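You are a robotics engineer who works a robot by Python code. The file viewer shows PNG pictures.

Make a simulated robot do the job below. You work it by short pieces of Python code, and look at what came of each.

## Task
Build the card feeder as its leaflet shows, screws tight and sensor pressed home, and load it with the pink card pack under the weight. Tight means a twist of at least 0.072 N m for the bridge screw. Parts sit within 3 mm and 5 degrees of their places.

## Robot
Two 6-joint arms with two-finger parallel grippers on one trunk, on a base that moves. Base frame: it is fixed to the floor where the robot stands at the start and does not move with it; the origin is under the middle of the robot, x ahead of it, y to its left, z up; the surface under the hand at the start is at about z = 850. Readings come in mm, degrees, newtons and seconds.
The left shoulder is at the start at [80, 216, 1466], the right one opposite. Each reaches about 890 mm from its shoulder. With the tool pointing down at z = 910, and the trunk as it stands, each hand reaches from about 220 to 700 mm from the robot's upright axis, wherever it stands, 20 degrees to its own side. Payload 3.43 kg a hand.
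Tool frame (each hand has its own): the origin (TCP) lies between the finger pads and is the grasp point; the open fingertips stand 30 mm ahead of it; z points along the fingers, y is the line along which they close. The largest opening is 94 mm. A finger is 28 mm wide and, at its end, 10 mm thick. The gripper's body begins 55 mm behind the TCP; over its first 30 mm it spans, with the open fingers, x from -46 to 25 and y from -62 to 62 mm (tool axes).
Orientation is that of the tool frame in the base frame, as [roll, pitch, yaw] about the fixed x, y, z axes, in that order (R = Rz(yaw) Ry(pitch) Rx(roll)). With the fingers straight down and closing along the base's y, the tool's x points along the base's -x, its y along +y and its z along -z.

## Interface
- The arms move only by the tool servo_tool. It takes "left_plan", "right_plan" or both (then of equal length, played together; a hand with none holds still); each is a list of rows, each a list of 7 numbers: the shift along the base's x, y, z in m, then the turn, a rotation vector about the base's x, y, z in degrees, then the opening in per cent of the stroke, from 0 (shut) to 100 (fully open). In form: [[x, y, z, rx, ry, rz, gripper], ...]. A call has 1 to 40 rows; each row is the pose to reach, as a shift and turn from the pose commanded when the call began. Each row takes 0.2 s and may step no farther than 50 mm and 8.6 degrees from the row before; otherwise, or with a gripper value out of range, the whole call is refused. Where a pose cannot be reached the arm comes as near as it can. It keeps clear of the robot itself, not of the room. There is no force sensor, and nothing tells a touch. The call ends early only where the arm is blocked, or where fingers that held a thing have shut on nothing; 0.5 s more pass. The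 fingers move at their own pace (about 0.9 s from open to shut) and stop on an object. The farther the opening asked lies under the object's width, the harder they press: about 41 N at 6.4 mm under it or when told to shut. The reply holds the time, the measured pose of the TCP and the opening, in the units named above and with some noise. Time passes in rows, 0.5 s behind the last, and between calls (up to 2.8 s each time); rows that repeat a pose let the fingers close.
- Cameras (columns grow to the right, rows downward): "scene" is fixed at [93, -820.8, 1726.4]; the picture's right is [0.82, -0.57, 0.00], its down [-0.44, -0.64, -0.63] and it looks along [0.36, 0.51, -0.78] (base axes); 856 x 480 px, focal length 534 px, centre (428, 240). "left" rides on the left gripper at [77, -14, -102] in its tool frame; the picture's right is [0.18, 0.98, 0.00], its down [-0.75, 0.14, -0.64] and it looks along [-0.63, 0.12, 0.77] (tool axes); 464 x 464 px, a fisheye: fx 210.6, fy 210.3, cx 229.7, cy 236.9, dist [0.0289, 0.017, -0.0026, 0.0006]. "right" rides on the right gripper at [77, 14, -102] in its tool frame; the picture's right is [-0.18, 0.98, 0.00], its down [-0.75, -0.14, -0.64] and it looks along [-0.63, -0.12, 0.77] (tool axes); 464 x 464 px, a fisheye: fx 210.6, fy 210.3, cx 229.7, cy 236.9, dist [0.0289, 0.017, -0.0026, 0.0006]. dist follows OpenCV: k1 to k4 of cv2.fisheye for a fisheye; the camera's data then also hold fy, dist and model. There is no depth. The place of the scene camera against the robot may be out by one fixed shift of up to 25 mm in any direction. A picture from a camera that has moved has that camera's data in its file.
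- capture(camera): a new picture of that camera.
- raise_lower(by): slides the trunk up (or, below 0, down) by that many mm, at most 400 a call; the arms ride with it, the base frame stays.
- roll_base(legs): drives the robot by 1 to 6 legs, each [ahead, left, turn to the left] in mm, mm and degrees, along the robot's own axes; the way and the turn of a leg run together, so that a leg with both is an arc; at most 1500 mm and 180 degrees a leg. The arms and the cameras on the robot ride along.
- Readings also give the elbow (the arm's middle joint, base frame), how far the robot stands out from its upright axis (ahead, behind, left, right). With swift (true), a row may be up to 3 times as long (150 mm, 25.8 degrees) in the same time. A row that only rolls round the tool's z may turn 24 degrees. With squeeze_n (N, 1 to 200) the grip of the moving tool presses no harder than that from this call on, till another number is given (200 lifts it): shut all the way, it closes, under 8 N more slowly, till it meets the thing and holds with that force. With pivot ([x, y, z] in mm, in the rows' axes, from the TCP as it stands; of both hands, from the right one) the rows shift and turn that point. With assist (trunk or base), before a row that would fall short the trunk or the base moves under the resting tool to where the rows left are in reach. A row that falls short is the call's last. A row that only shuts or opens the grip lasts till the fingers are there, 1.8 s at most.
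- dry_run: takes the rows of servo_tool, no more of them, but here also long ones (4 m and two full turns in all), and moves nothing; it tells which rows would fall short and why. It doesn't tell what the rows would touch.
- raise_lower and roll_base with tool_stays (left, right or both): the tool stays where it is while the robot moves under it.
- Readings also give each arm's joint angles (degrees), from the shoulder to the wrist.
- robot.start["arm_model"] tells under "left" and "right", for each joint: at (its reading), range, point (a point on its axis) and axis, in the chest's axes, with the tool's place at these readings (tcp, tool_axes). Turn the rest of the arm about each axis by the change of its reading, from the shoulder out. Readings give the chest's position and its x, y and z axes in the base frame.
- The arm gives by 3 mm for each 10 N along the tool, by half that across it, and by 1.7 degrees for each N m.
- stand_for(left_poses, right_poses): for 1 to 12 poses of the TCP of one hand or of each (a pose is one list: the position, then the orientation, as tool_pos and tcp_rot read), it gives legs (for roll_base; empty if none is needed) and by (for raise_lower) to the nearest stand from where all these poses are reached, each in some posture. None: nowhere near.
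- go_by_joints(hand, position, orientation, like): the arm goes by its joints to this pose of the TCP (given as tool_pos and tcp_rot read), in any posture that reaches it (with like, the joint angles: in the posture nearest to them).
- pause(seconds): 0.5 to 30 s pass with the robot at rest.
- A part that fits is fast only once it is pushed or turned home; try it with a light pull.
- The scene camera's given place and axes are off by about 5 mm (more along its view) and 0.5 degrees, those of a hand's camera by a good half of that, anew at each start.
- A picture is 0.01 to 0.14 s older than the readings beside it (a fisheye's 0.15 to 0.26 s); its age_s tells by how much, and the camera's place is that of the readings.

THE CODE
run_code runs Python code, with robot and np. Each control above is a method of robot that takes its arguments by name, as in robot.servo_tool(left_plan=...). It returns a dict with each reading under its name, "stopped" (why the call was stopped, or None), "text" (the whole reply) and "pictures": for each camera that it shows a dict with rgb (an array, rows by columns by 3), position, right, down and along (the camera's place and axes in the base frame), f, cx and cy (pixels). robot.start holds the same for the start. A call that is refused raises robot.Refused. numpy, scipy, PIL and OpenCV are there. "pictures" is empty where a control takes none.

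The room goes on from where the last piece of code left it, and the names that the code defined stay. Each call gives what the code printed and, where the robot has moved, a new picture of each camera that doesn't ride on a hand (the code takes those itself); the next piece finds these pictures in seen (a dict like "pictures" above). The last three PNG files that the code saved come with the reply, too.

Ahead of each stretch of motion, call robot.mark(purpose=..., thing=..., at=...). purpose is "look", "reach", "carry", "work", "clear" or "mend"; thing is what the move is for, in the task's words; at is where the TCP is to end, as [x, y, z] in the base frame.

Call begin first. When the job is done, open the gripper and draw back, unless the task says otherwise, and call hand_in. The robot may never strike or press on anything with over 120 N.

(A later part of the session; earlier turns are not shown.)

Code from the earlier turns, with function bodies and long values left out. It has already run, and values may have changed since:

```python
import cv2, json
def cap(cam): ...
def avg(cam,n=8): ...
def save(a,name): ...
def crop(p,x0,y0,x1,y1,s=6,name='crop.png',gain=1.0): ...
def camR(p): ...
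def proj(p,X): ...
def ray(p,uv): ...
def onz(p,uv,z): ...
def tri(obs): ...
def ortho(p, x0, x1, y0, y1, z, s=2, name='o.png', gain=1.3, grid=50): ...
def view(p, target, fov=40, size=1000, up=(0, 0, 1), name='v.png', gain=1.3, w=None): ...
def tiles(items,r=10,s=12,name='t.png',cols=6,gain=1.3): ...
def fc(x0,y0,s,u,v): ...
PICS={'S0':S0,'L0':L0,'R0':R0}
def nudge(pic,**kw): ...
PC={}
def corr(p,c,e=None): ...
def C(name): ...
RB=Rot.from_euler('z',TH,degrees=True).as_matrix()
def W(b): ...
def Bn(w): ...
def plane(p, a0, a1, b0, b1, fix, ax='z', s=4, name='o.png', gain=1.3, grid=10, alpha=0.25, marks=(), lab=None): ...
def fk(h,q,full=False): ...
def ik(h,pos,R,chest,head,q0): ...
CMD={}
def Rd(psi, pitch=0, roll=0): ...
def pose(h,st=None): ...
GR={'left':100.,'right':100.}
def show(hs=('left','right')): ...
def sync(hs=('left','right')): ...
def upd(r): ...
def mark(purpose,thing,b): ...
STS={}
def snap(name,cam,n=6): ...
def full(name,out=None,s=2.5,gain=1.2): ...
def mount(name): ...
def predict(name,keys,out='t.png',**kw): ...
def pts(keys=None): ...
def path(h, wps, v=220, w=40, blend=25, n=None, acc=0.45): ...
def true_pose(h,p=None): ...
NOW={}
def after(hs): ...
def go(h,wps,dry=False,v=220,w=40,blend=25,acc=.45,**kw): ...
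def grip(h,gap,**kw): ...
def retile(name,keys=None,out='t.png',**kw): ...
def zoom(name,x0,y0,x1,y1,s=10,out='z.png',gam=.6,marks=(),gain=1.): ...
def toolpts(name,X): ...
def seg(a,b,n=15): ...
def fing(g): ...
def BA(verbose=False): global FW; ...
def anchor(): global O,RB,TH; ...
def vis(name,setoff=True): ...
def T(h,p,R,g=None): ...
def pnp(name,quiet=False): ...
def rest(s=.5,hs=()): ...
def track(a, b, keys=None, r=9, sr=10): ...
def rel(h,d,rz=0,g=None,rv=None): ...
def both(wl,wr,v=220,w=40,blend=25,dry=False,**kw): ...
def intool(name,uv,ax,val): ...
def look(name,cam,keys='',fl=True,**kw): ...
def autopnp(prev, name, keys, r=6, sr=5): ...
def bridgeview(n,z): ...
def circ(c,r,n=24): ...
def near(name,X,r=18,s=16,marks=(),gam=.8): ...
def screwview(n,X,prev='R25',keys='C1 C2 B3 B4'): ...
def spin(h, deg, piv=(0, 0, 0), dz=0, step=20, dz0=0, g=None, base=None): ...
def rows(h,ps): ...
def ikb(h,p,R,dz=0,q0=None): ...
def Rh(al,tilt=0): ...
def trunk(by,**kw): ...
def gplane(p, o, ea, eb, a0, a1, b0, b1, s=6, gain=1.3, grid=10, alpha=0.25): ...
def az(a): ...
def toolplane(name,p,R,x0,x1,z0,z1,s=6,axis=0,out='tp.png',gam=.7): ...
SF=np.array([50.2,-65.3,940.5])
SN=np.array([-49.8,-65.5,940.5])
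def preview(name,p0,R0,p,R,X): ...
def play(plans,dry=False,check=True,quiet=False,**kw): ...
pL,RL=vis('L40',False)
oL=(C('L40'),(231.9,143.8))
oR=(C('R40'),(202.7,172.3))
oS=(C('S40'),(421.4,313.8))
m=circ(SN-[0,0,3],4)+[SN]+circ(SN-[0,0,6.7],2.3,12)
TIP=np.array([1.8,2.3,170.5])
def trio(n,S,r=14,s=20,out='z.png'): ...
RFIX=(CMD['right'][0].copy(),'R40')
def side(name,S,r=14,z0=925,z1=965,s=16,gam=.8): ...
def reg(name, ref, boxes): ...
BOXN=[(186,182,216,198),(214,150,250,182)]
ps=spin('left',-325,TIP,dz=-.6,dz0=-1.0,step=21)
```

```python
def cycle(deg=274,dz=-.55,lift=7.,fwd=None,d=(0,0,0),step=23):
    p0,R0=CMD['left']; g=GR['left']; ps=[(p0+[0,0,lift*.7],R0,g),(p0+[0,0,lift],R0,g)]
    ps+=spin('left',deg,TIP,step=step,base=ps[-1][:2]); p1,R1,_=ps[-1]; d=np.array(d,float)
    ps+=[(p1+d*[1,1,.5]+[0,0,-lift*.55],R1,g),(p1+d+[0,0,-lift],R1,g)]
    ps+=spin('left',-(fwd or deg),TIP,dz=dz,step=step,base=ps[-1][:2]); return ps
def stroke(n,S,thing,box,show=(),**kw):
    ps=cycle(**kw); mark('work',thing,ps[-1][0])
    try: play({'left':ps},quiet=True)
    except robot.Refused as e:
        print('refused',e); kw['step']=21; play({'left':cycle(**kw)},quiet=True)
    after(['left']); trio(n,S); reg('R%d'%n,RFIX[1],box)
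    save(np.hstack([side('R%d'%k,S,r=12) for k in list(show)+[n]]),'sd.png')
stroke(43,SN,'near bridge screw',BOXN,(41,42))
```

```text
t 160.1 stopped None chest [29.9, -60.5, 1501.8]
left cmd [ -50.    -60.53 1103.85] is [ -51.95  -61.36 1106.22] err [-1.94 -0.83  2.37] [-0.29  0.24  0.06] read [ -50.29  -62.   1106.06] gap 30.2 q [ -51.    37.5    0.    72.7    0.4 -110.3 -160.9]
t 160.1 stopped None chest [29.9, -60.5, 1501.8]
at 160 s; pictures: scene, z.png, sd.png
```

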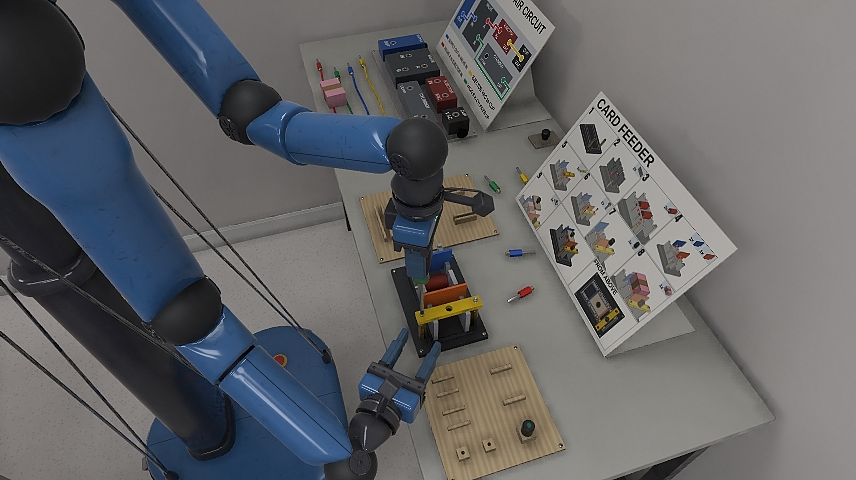

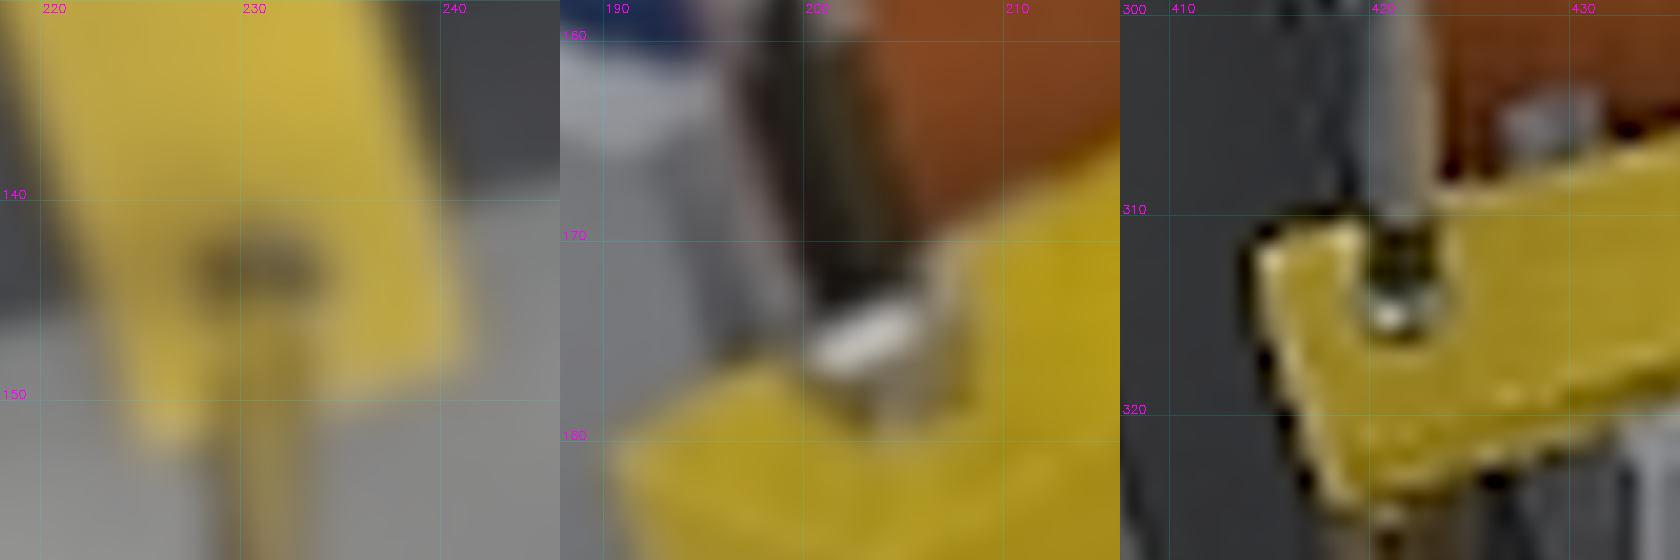

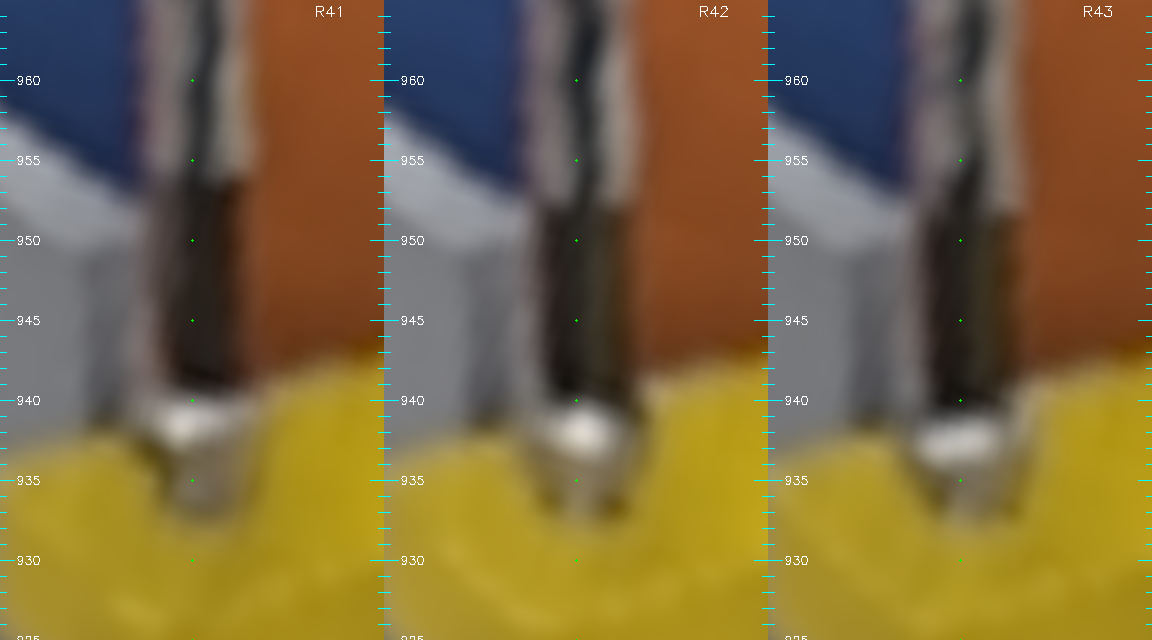

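```python
def hz(name,S,z0=1025,z1=1065,r=8,s=10):
    c=C(name); d=np.array(S)-Bn(c['position']); d[2]=0; d/=np.linalg.norm(d); e=np.array([d[1],-d[0],0])
    zs=np.arange(z1,z0,-1/s); xs=np.arange(-20,20,1/s)
    Z,X=np.meshgrid(zs,xs,indexing='ij'); P=np.array([S[0],S[1],0])+X[...,None]*e; P[...,2]=Z
    uv=proj(c,W(P)).astype(np.float32); a=cv2.remap(c['rgb'].astype(np.float32),uv[...,0],uv[...,1],cv2.INTER_CUBIC)
    g=cv2.GaussianBlur(a[...,0],(0,0),3); top=g[100:140].mean(0); dg=np.gradient(top); xc=(xs[np.argmin(dg[:150])]+xs[250+np.argmax(dg[250:])])/2
    m=(abs(xs-xc)>4.5)&(abs(xs-xc)<7.5); pr=np.gradient(g[:,m].mean(1)); i=np.argmax(pr); w=np.clip(pr[i-12:i+13],0,None)
    return round(float((zs[i-12:i+13]*w).sum()/w.sum()),2),round(float(xc),2)
for k in (40,41,42,43): print(k,hz('R%d'%k,SN))
save(np.hstack([side('R%d'%k,SN,r=18,z0=1030,z1=1075,s=12) for k in (40,41,42,43)]),'sd2.png')
print([k for k in PICS if k.startswith('R3')])
save(np.hstack([near(k,S_,12,20) for k,S_ in (('R29',SN),('R30',SN),('R33',SF))]),'z.png')
```

```text
40 (1047.19, 1.35)
41 (1040.76, 0.55)
42 (1039.11, 0.05)
43 (1038.42, 0.1)
['R30', 'R31', 'R32', 'R32b', 'R33', 'R34', 'R35', 'R36', 'R37', 'R38', 'R39']
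at 160 s; pictures: sd2.png, z.png
```

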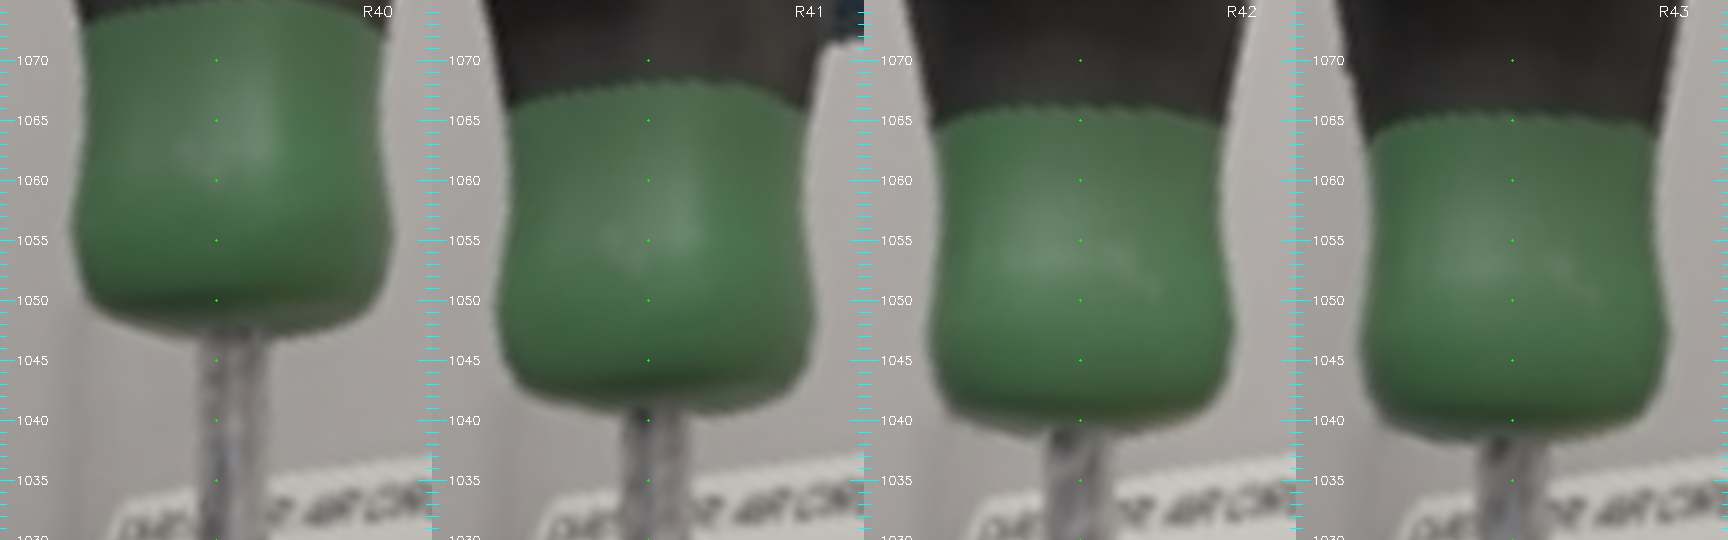

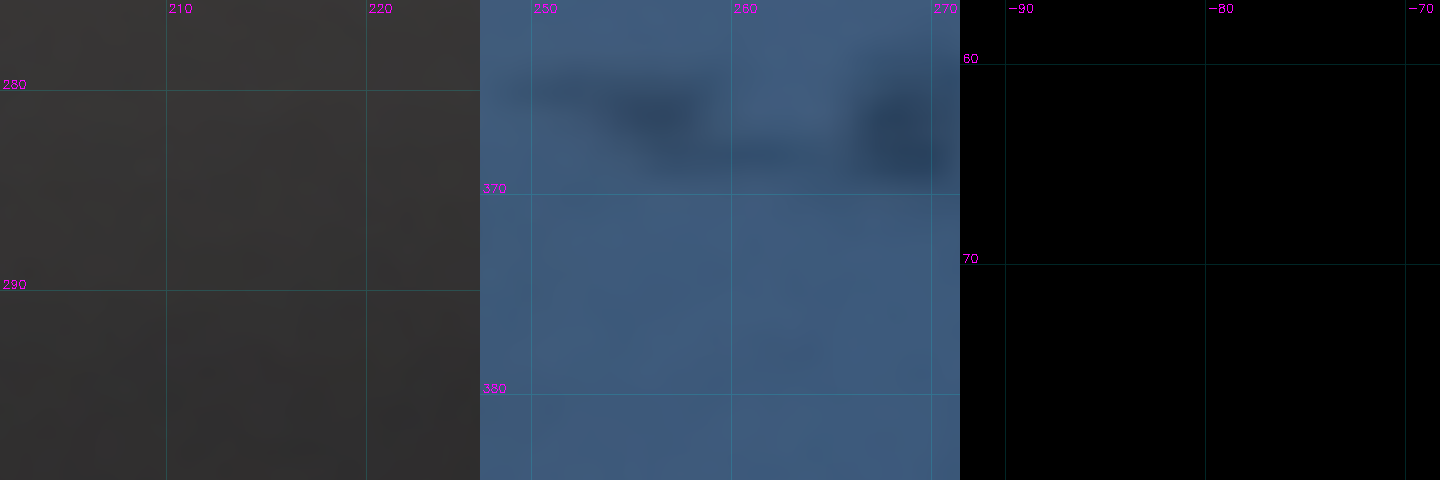

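```python
stroke(44,SN,'near bridge screw',BOXN,(41,42,43),dz=-.65); print(hz('R44',SN))
```

```text
t 166.6 stopped None chest [29.7, -60.1, 1501.8]
left cmd [ -50.    -60.53 1103.2 ] is [ -50.43  -62.01 1106.35] err [-0.42 -1.48  3.15] [-0.21  0.22 -0.03] read [ -49.91  -61.88 1106.86] gap 30.2 q [ -51.    37.5    0.    72.6    0.4 -110.2 -161. ]
t 166.6 stopped None chest [29.7, -60.1, 1501.8]
(1038.0, 0.05)
at 167 s; pictures: scene, z.png, sd.png
```

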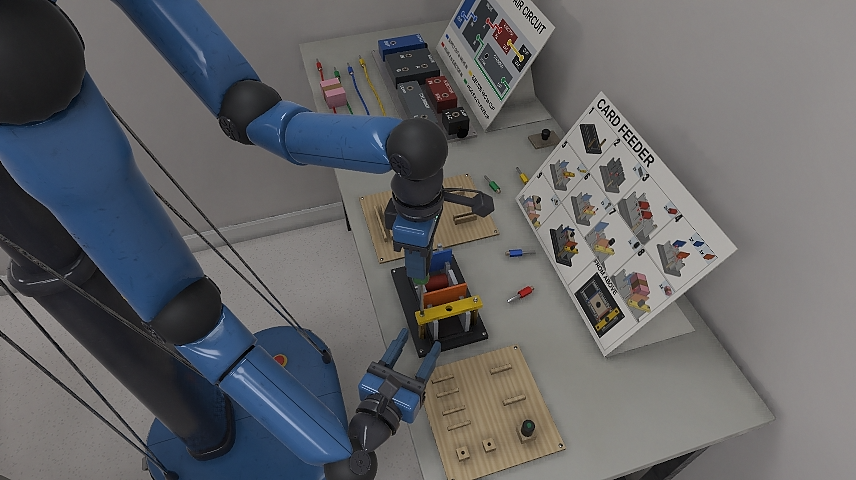

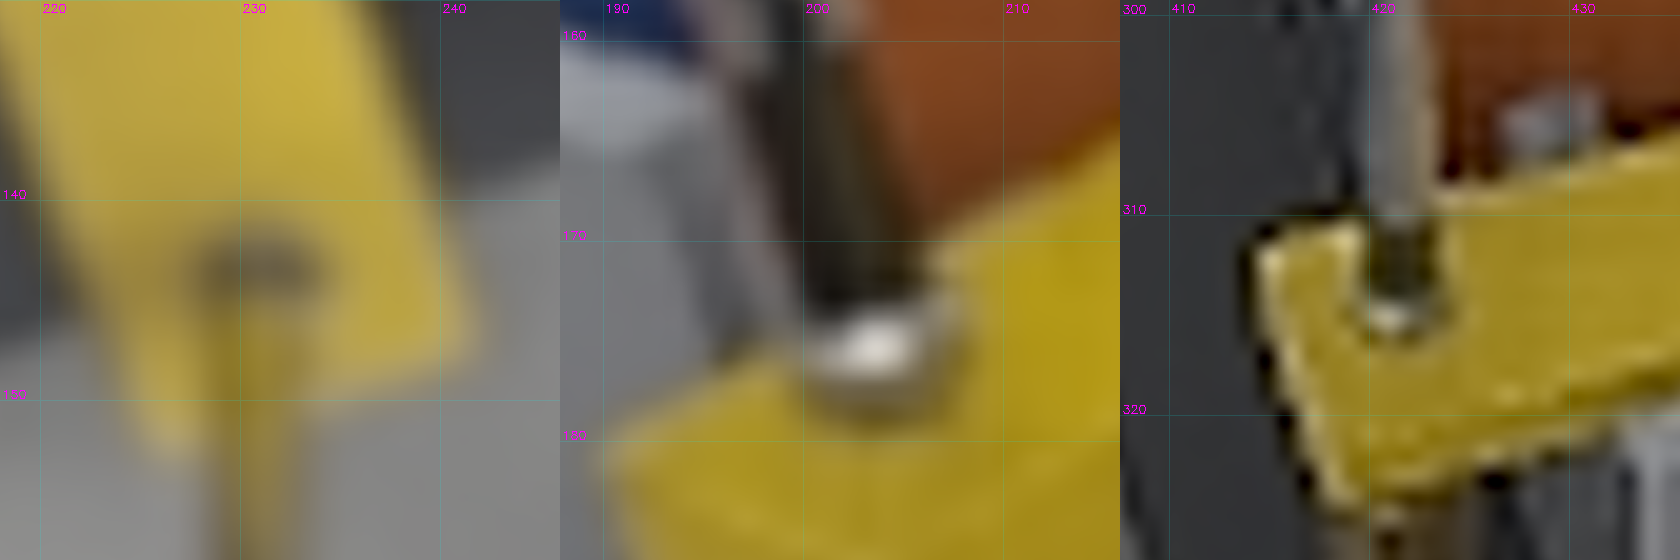

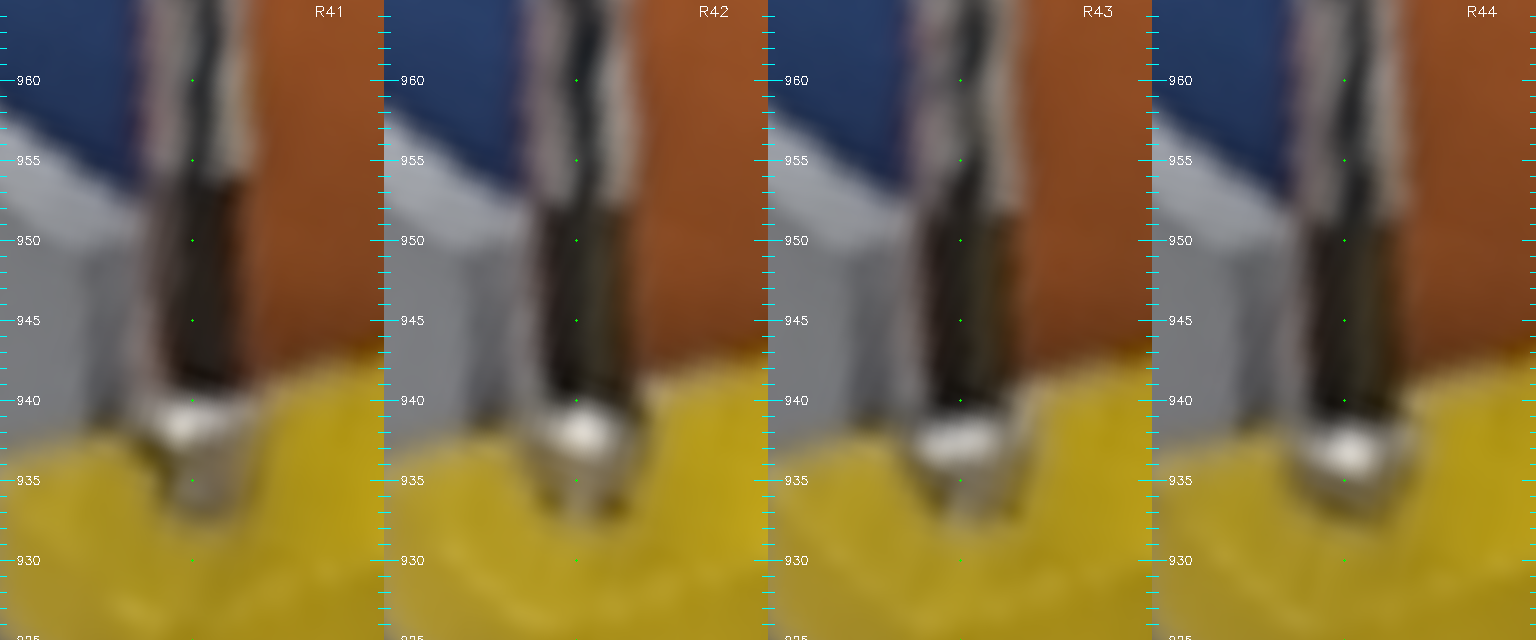

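```python
stroke(45,SN,'near bridge screw',BOXN,(42,43,44),dz=-.55); print(hz('R45',SN))
```

```text
t 173.0 stopped None chest [30.1, -60.6, 1501.8]
left cmd [ -50.    -60.53 1102.65] is [ -51.35  -61.64 1105.64] err [-1.35 -1.11  2.99] [-0.43  0.3   0.28] read [ -49.81  -61.22 1105.86] gap 30.2 q [ -50.9   37.3    0.    72.9    0.6 -110.1 -160.7]
t 173.0 stopped None chest [30.1, -60.6, 1501.8]
(1037.37, 0.05)
at 173 s; pictures: scene, z.png, sd.png
```

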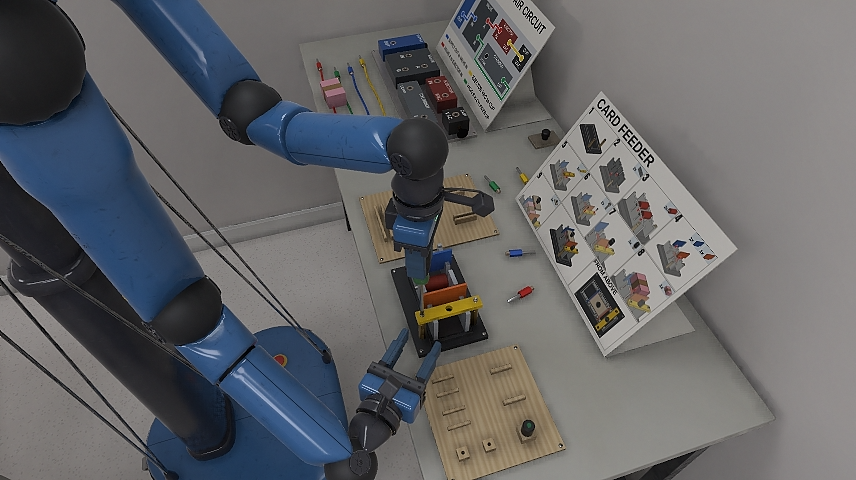

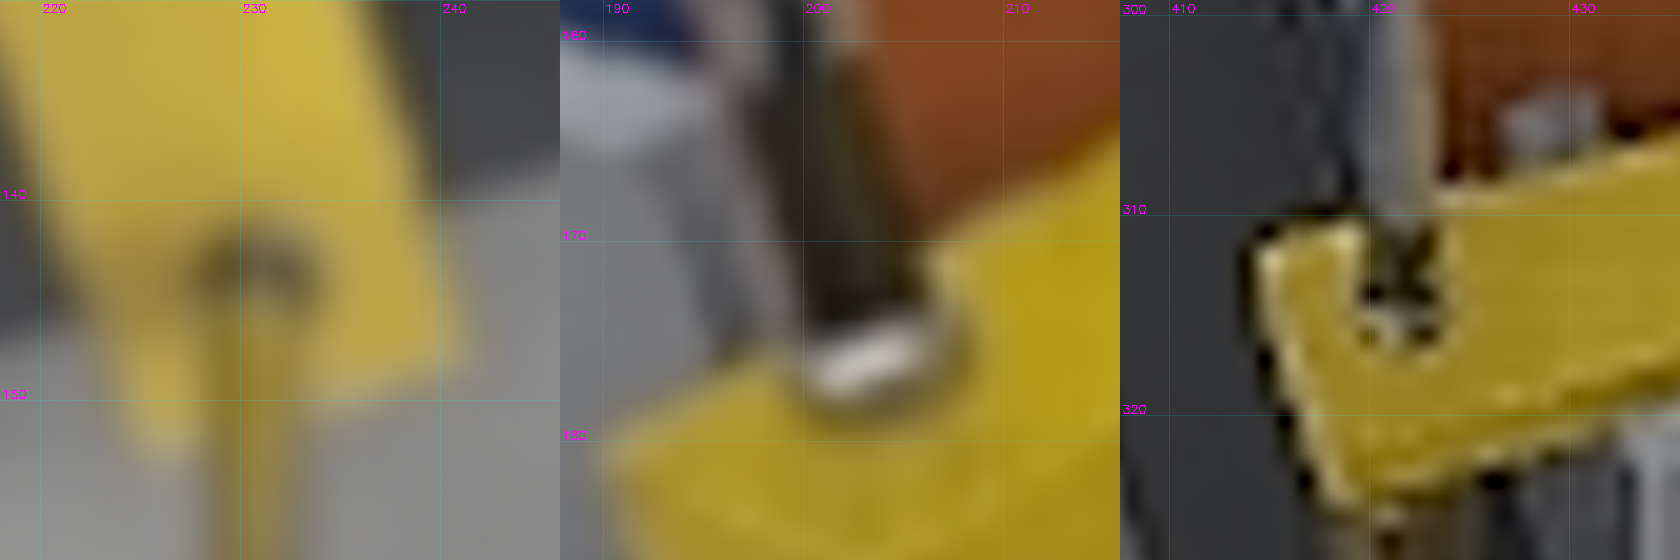

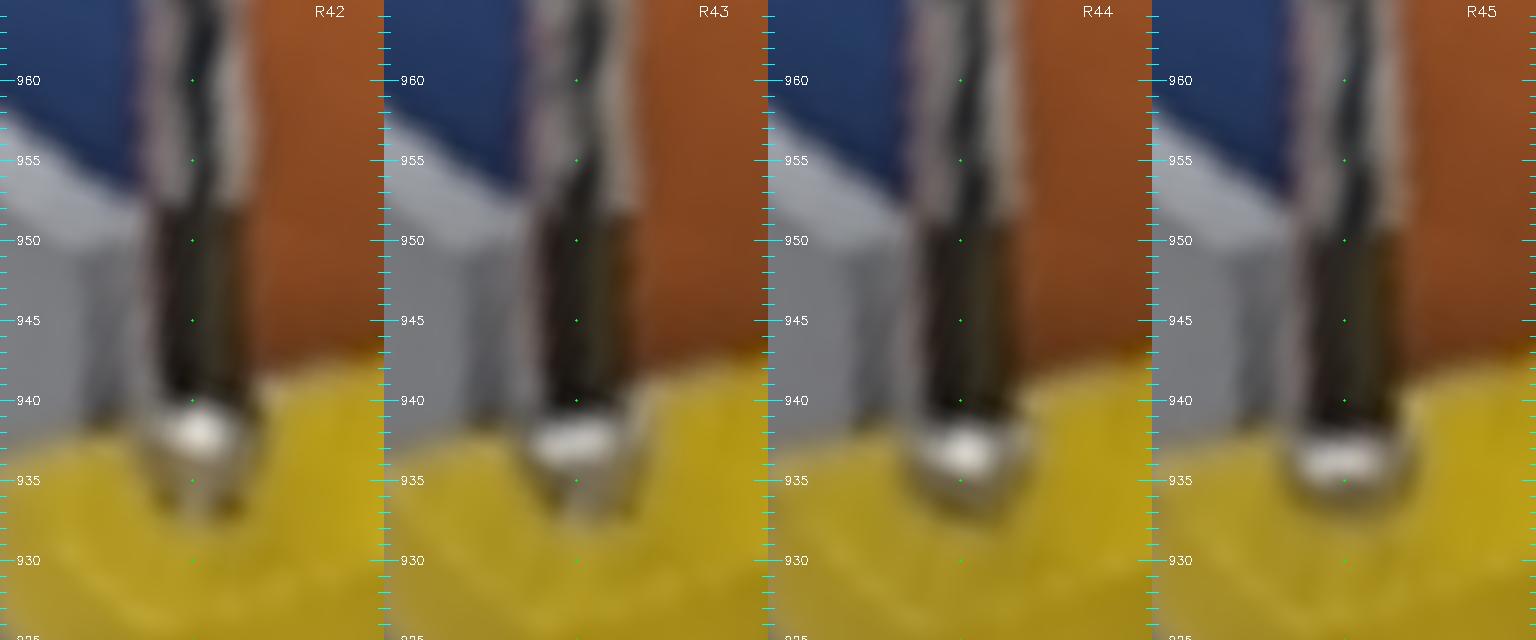

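```python
save(np.hstack([zoom('L%d'%k,185,130,280,275,6,None,gam=.6) for k in (40,42,45)]),'z.png')
for k in (41,42,43,44,45):
    p,R_=true_pose('left',PICS['L%d'%k]); pc,Rc=STS['L%d'%k]['cmd']; pc=Bn(pc); Rc=RB.T@Rc
    print(k,'tip defl in tool',Rc.T@((R_-Rc)@TIP),'tcp err',p-pc,'cmd tip',pc+Rc@TIP,'screw in tool',R_.T@(SN+[.4,-.2,-4]-p))
```

```text
41 tip defl in tool [ 0.4   0.27 -0.01] tcp err [-0.01 -0.32  3.91] cmd tip [-49.7  -63.44 935.5 ] screw in tool [  3.3    2.5  173.42]
42 tip defl in tool [ 0.5   1.33 -0.03] tcp err [-1.41  0.3   2.55] cmd tip [-49.7  -63.44 933.9 ] screw in tool [  4.1    2.23 170.49]
43 tip defl in tool [-0.15  1.12 -0.02] tcp err [-1.91 -0.82  2.38] cmd tip [-49.7  -63.44 933.35] screw in tool [  4.58   1.24 169.74]
44 tip defl in tool [-0.24  0.89 -0.01] tcp err [-0.4  -1.47  3.15] cmd tip [-49.7  -63.44 932.7 ] screw in tool [  3.04   1.71 169.86]
45 tip defl in tool [-0.05  1.56 -0.03] tcp err [-1.35 -1.11  2.99] cmd tip [-49.7  -63.44 932.15] screw in tool [  3.86   0.87 169.15]
at 173 s; pictures: z.png
```

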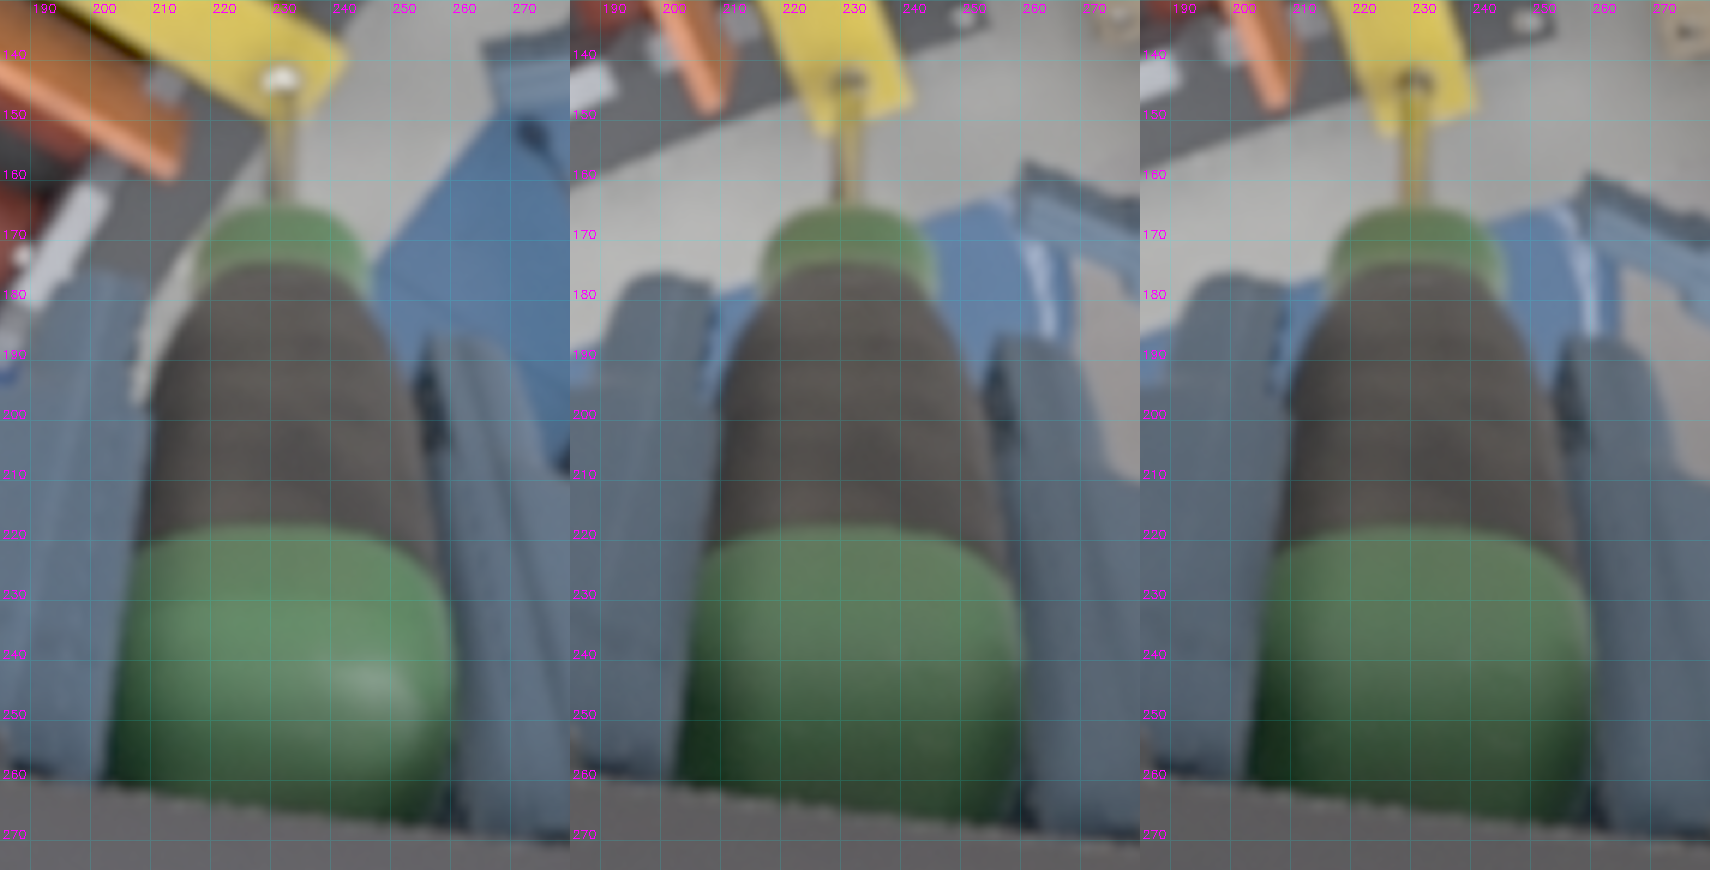

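```python
PIV=(CMD['left'][0]+CMD['left'][1]@TIP)[:2].copy()
TIP=np.array([1.7,.6,170.5])
def cycle(deg=274,dz=-.55,lift=7.,fwd=None,push=0,step=23):
    p0,R0=CMD['left']; g=GR['left']; q=np.r_[PIV-(R0@TIP)[:2],p0[2]]
    ps=[(q+[0,0,lift*.7],R0,g),(q+[0,0,lift],R0,g)]
    ps+=spin('left',deg,TIP,step=step,base=ps[-1][:2]); p1,R1,_=ps[-1]
    ps+=[(p1+[0,0,-lift*.55],R1,g),(p1+[0,0,-lift],R1,g)]
    ps+=spin('left',-(fwd or deg),TIP,dz=dz,dz0=-push,step=step,base=ps[-1][:2]); return ps
def report(n,S,box,show):
    after(['left']); trio(n,S); reg('R%d'%n,RFIX[1],box)
    p,R_=NOW['left']; pc,Rc=CMD['left']
    print('handle',hz('R%d'%n,S),'tip defl world',(R_-Rc)@TIP,'tool',Rc.T@((R_-Rc)@TIP))
    save(np.hstack([side('R%d'%k,S,r=12) for k in list(show)+[n]]),'sd.png')
def stroke(n,S,thing,box,show=(),sq=None,**kw):
    ps=cycle(**kw); mark('work',thing,ps[-1][0])
    play({'left':ps},quiet=True,**({'squeeze_n':sq} if sq else {})); report(n,S,box,show)
stroke(46,SN,'near bridge screw',BOXN,(43,44,45),sq=18)
```

```text
t 179.4 stopped None chest [30.4, -60.2, 1501.8]
left cmd [ -50.82  -62.03 1102.1 ] is [ -51.7   -62.56 1106.44] err [-0.88 -0.54  4.34] [-0.47  0.02  0.26] read [ -50.77  -61.83 1105.16] gap 30.4 q [ -51.1   37.2    0.    73.     0.4 -109.9 -160.6]
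t 179.4 stopped None chest [30.4, -60.2, 1501.8]
handle (1036.95, -0.1) tip defl world [-0.05 -1.4   0.02] tool [ 0.7   1.21 -0.02]
at 179 s; pictures: scene, z.png, sd.png
```

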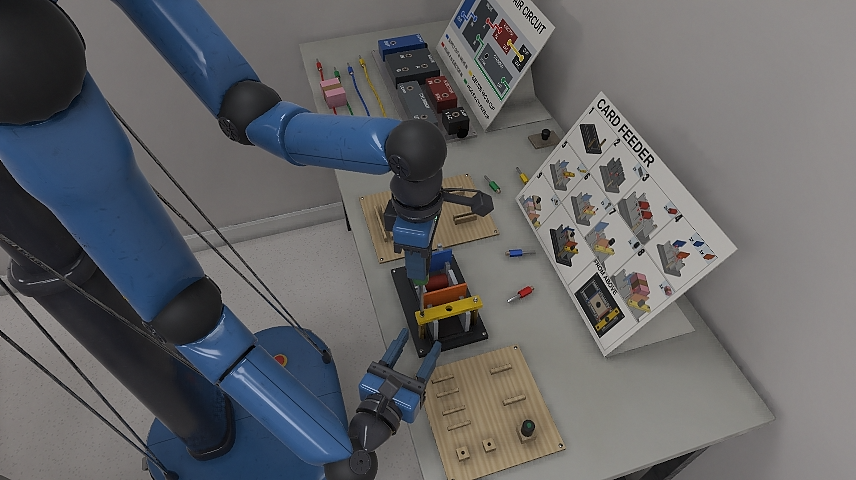

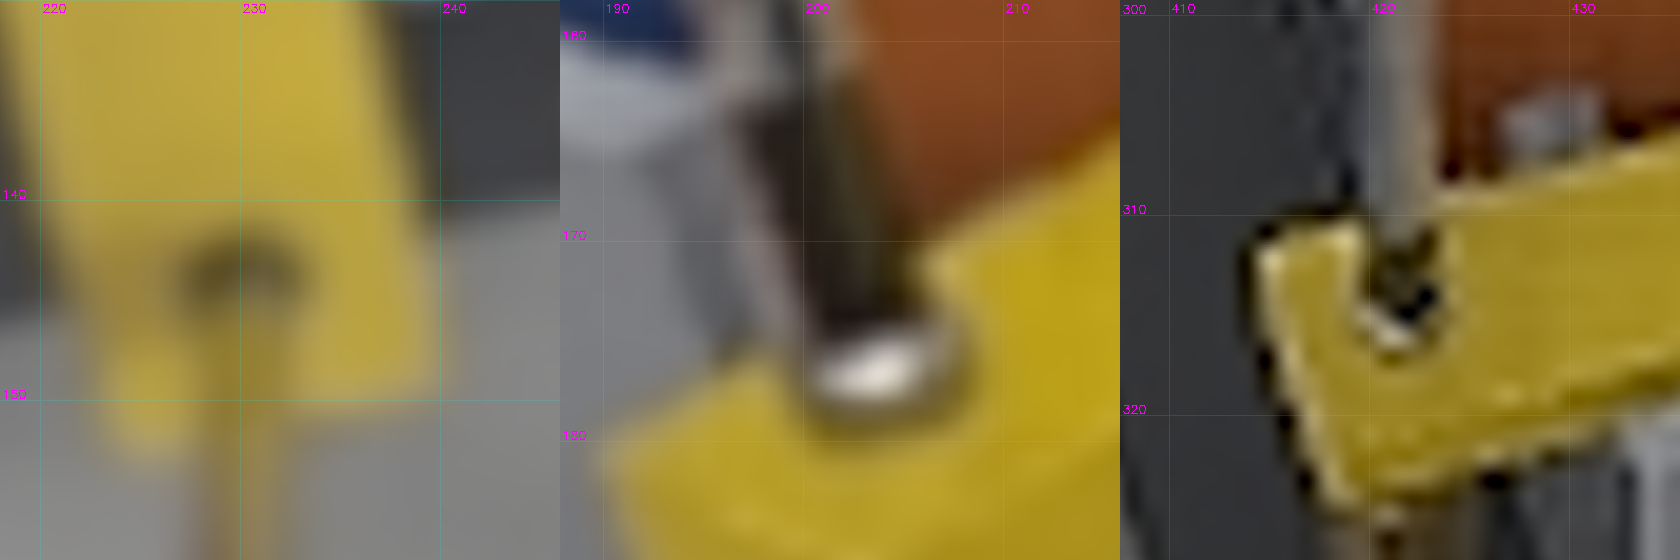

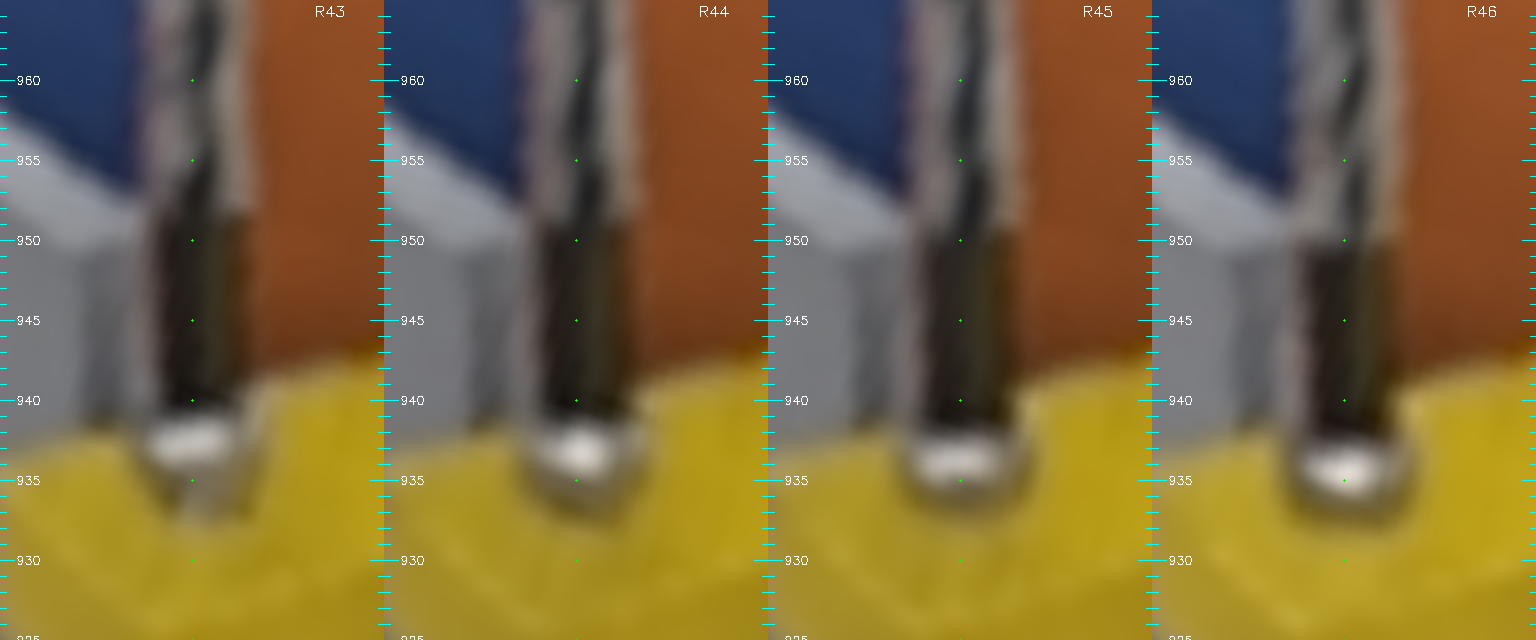

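```python
TIP=np.array([1.6,-.1,170.5])
stroke(47,SN,'near bridge screw',BOXN,(44,45,46),fwd=94,dz=-.2)
save(np.hstack([zoom('L%d'%k,185,130,280,275,6,None,gam=.6) for k in (45,46,47)]),'h.png')
```

```text
t 184.3 stopped None chest [30.1, -60.5, 1501.8]
left cmd [ -48.29  -64.2  1101.9 ] is [ -48.51  -66.32 1105.2 ] err [-0.23 -2.12  3.3 ] [-0.36  0.1  -0.06] read [ -48.9   -65.76 1104.86] gap 30.4 q [ -51.1   37.8    0.    71.8    0.3 -109.4   19.1]
t 184.3 stopped None chest [30.1, -60.5, 1501.8]
handle (1036.53, 0.85) tip defl world [-0.29 -1.07  0.  ] tool [-0.33 -1.06 -0.  ]
at 184 s; pictures: scene, z.png, sd.png, h.png
```

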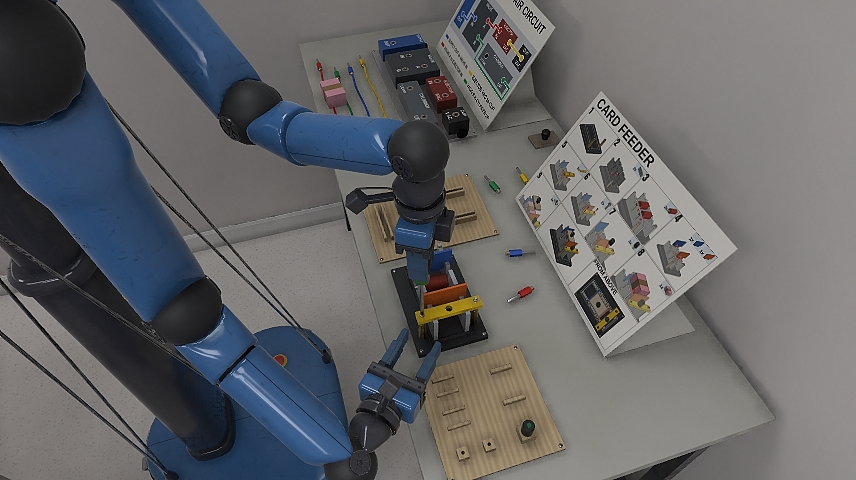

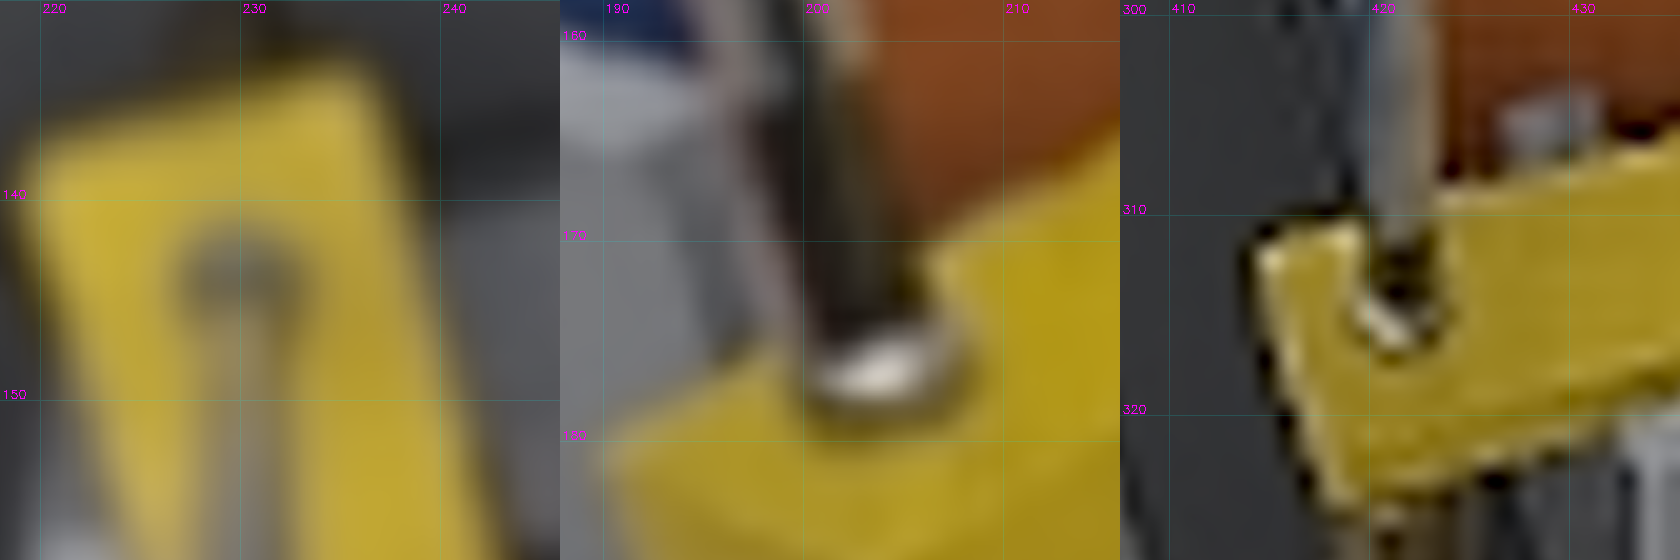

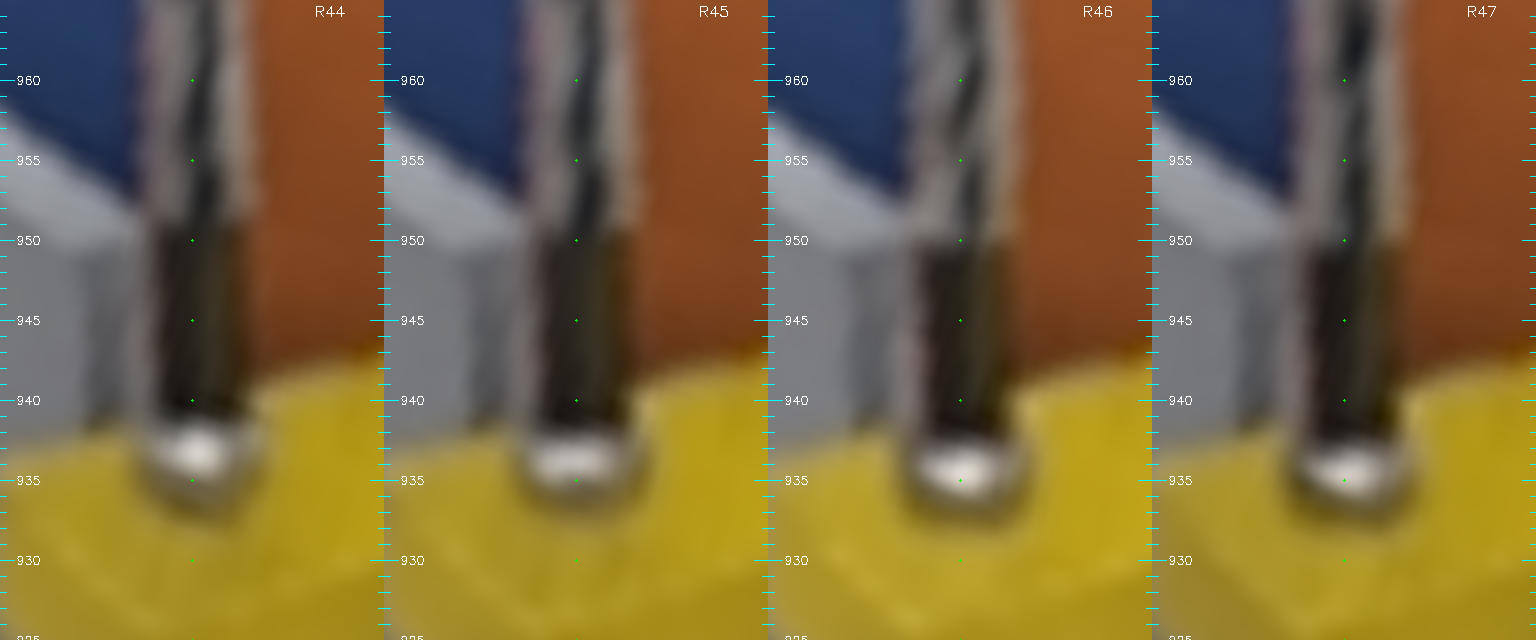

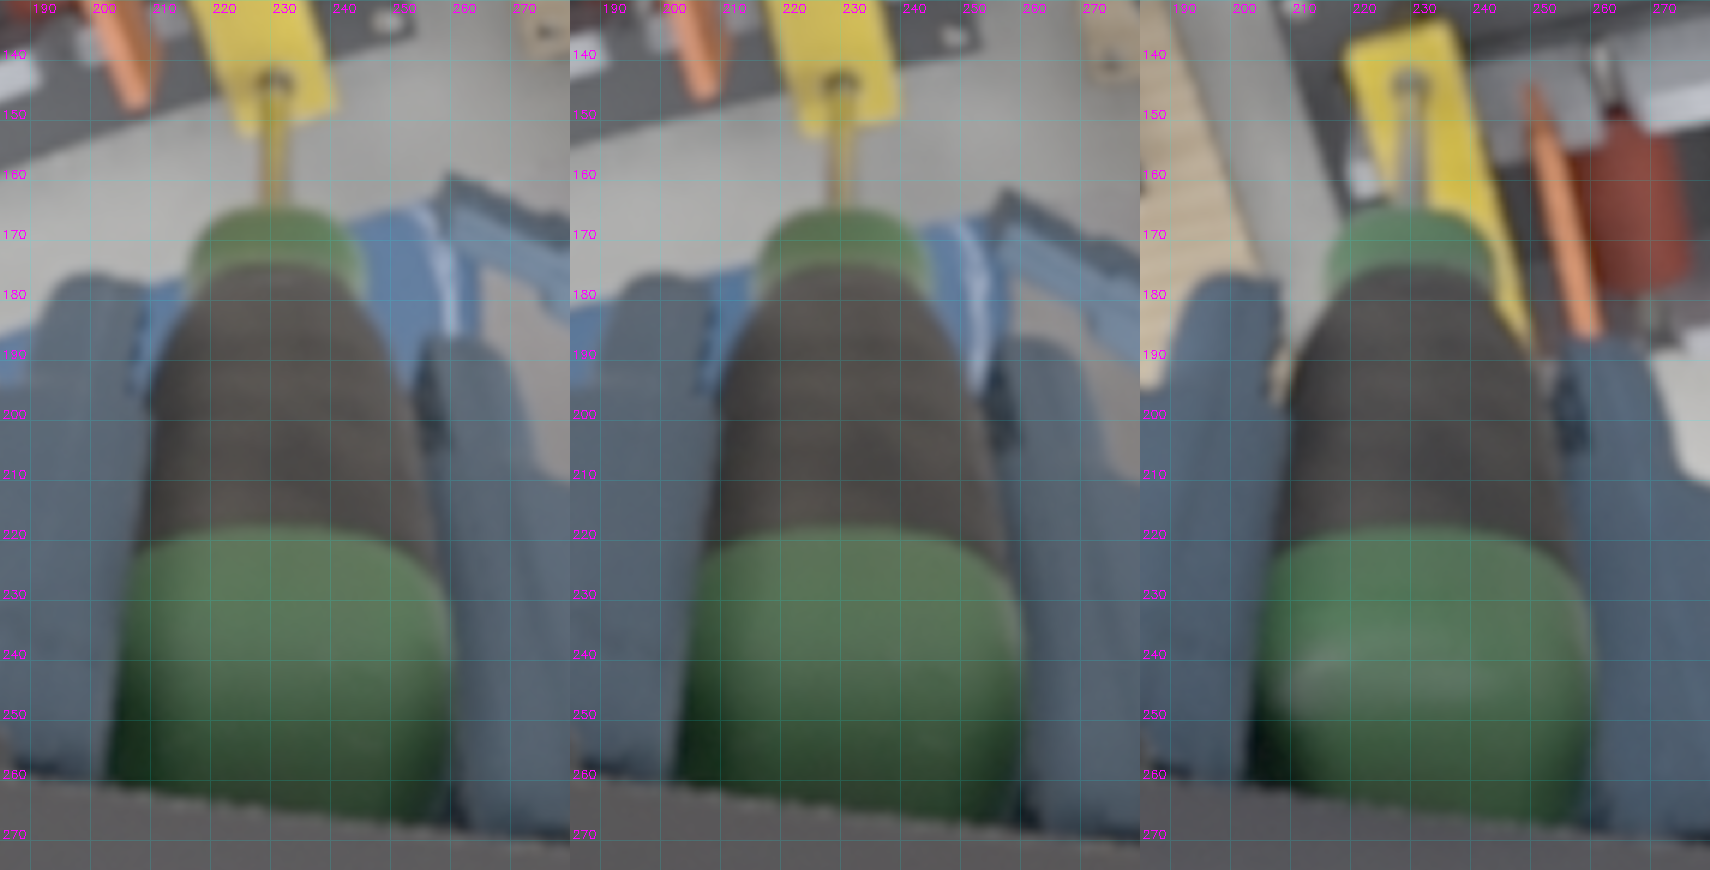

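```python
def turn(n,S,thing,box,show,deg,dz=0,push=0,sq=None,step=12):
    ps=spin('left',-deg,TIP,dz=dz,dz0=-push,step=step); mark('work',thing,ps[-1][0])
    play({'left':ps},quiet=True,**({'squeeze_n':sq} if sq else {})); report(n,S,box,show)
turn(48,SN,'near bridge screw',BOXN,(45,46,47),35,dz=-.07)
save(np.hstack([side('R%d'%k,SN,r=7,z0=929,z1=943,s=20,gam=1) for k in range(42,49)]),'h.png')
```

```text
t 185.3 stopped None chest [30.1, -60.4, 1501.8]
left cmd [ -48.98  -64.87 1101.83] is [ -50.61  -66.01 1105.6 ] err [-1.64 -1.14  3.77] [-0.2   0.34  0.33] read [ -48.93  -65.66 1105.06] gap 30.4 q [ -51.2   38.1    0.    71.3    0.4 -109.4  -15.4]
t 185.3 stopped None chest [30.1, -60.4, 1501.8]
handle (1036.44, 1.0) tip defl world [-1.01 -0.6   0.  ] tool [-0.16 -1.16 -0.  ]
at 185 s; pictures: scene, z.png, sd.png, h.png
```

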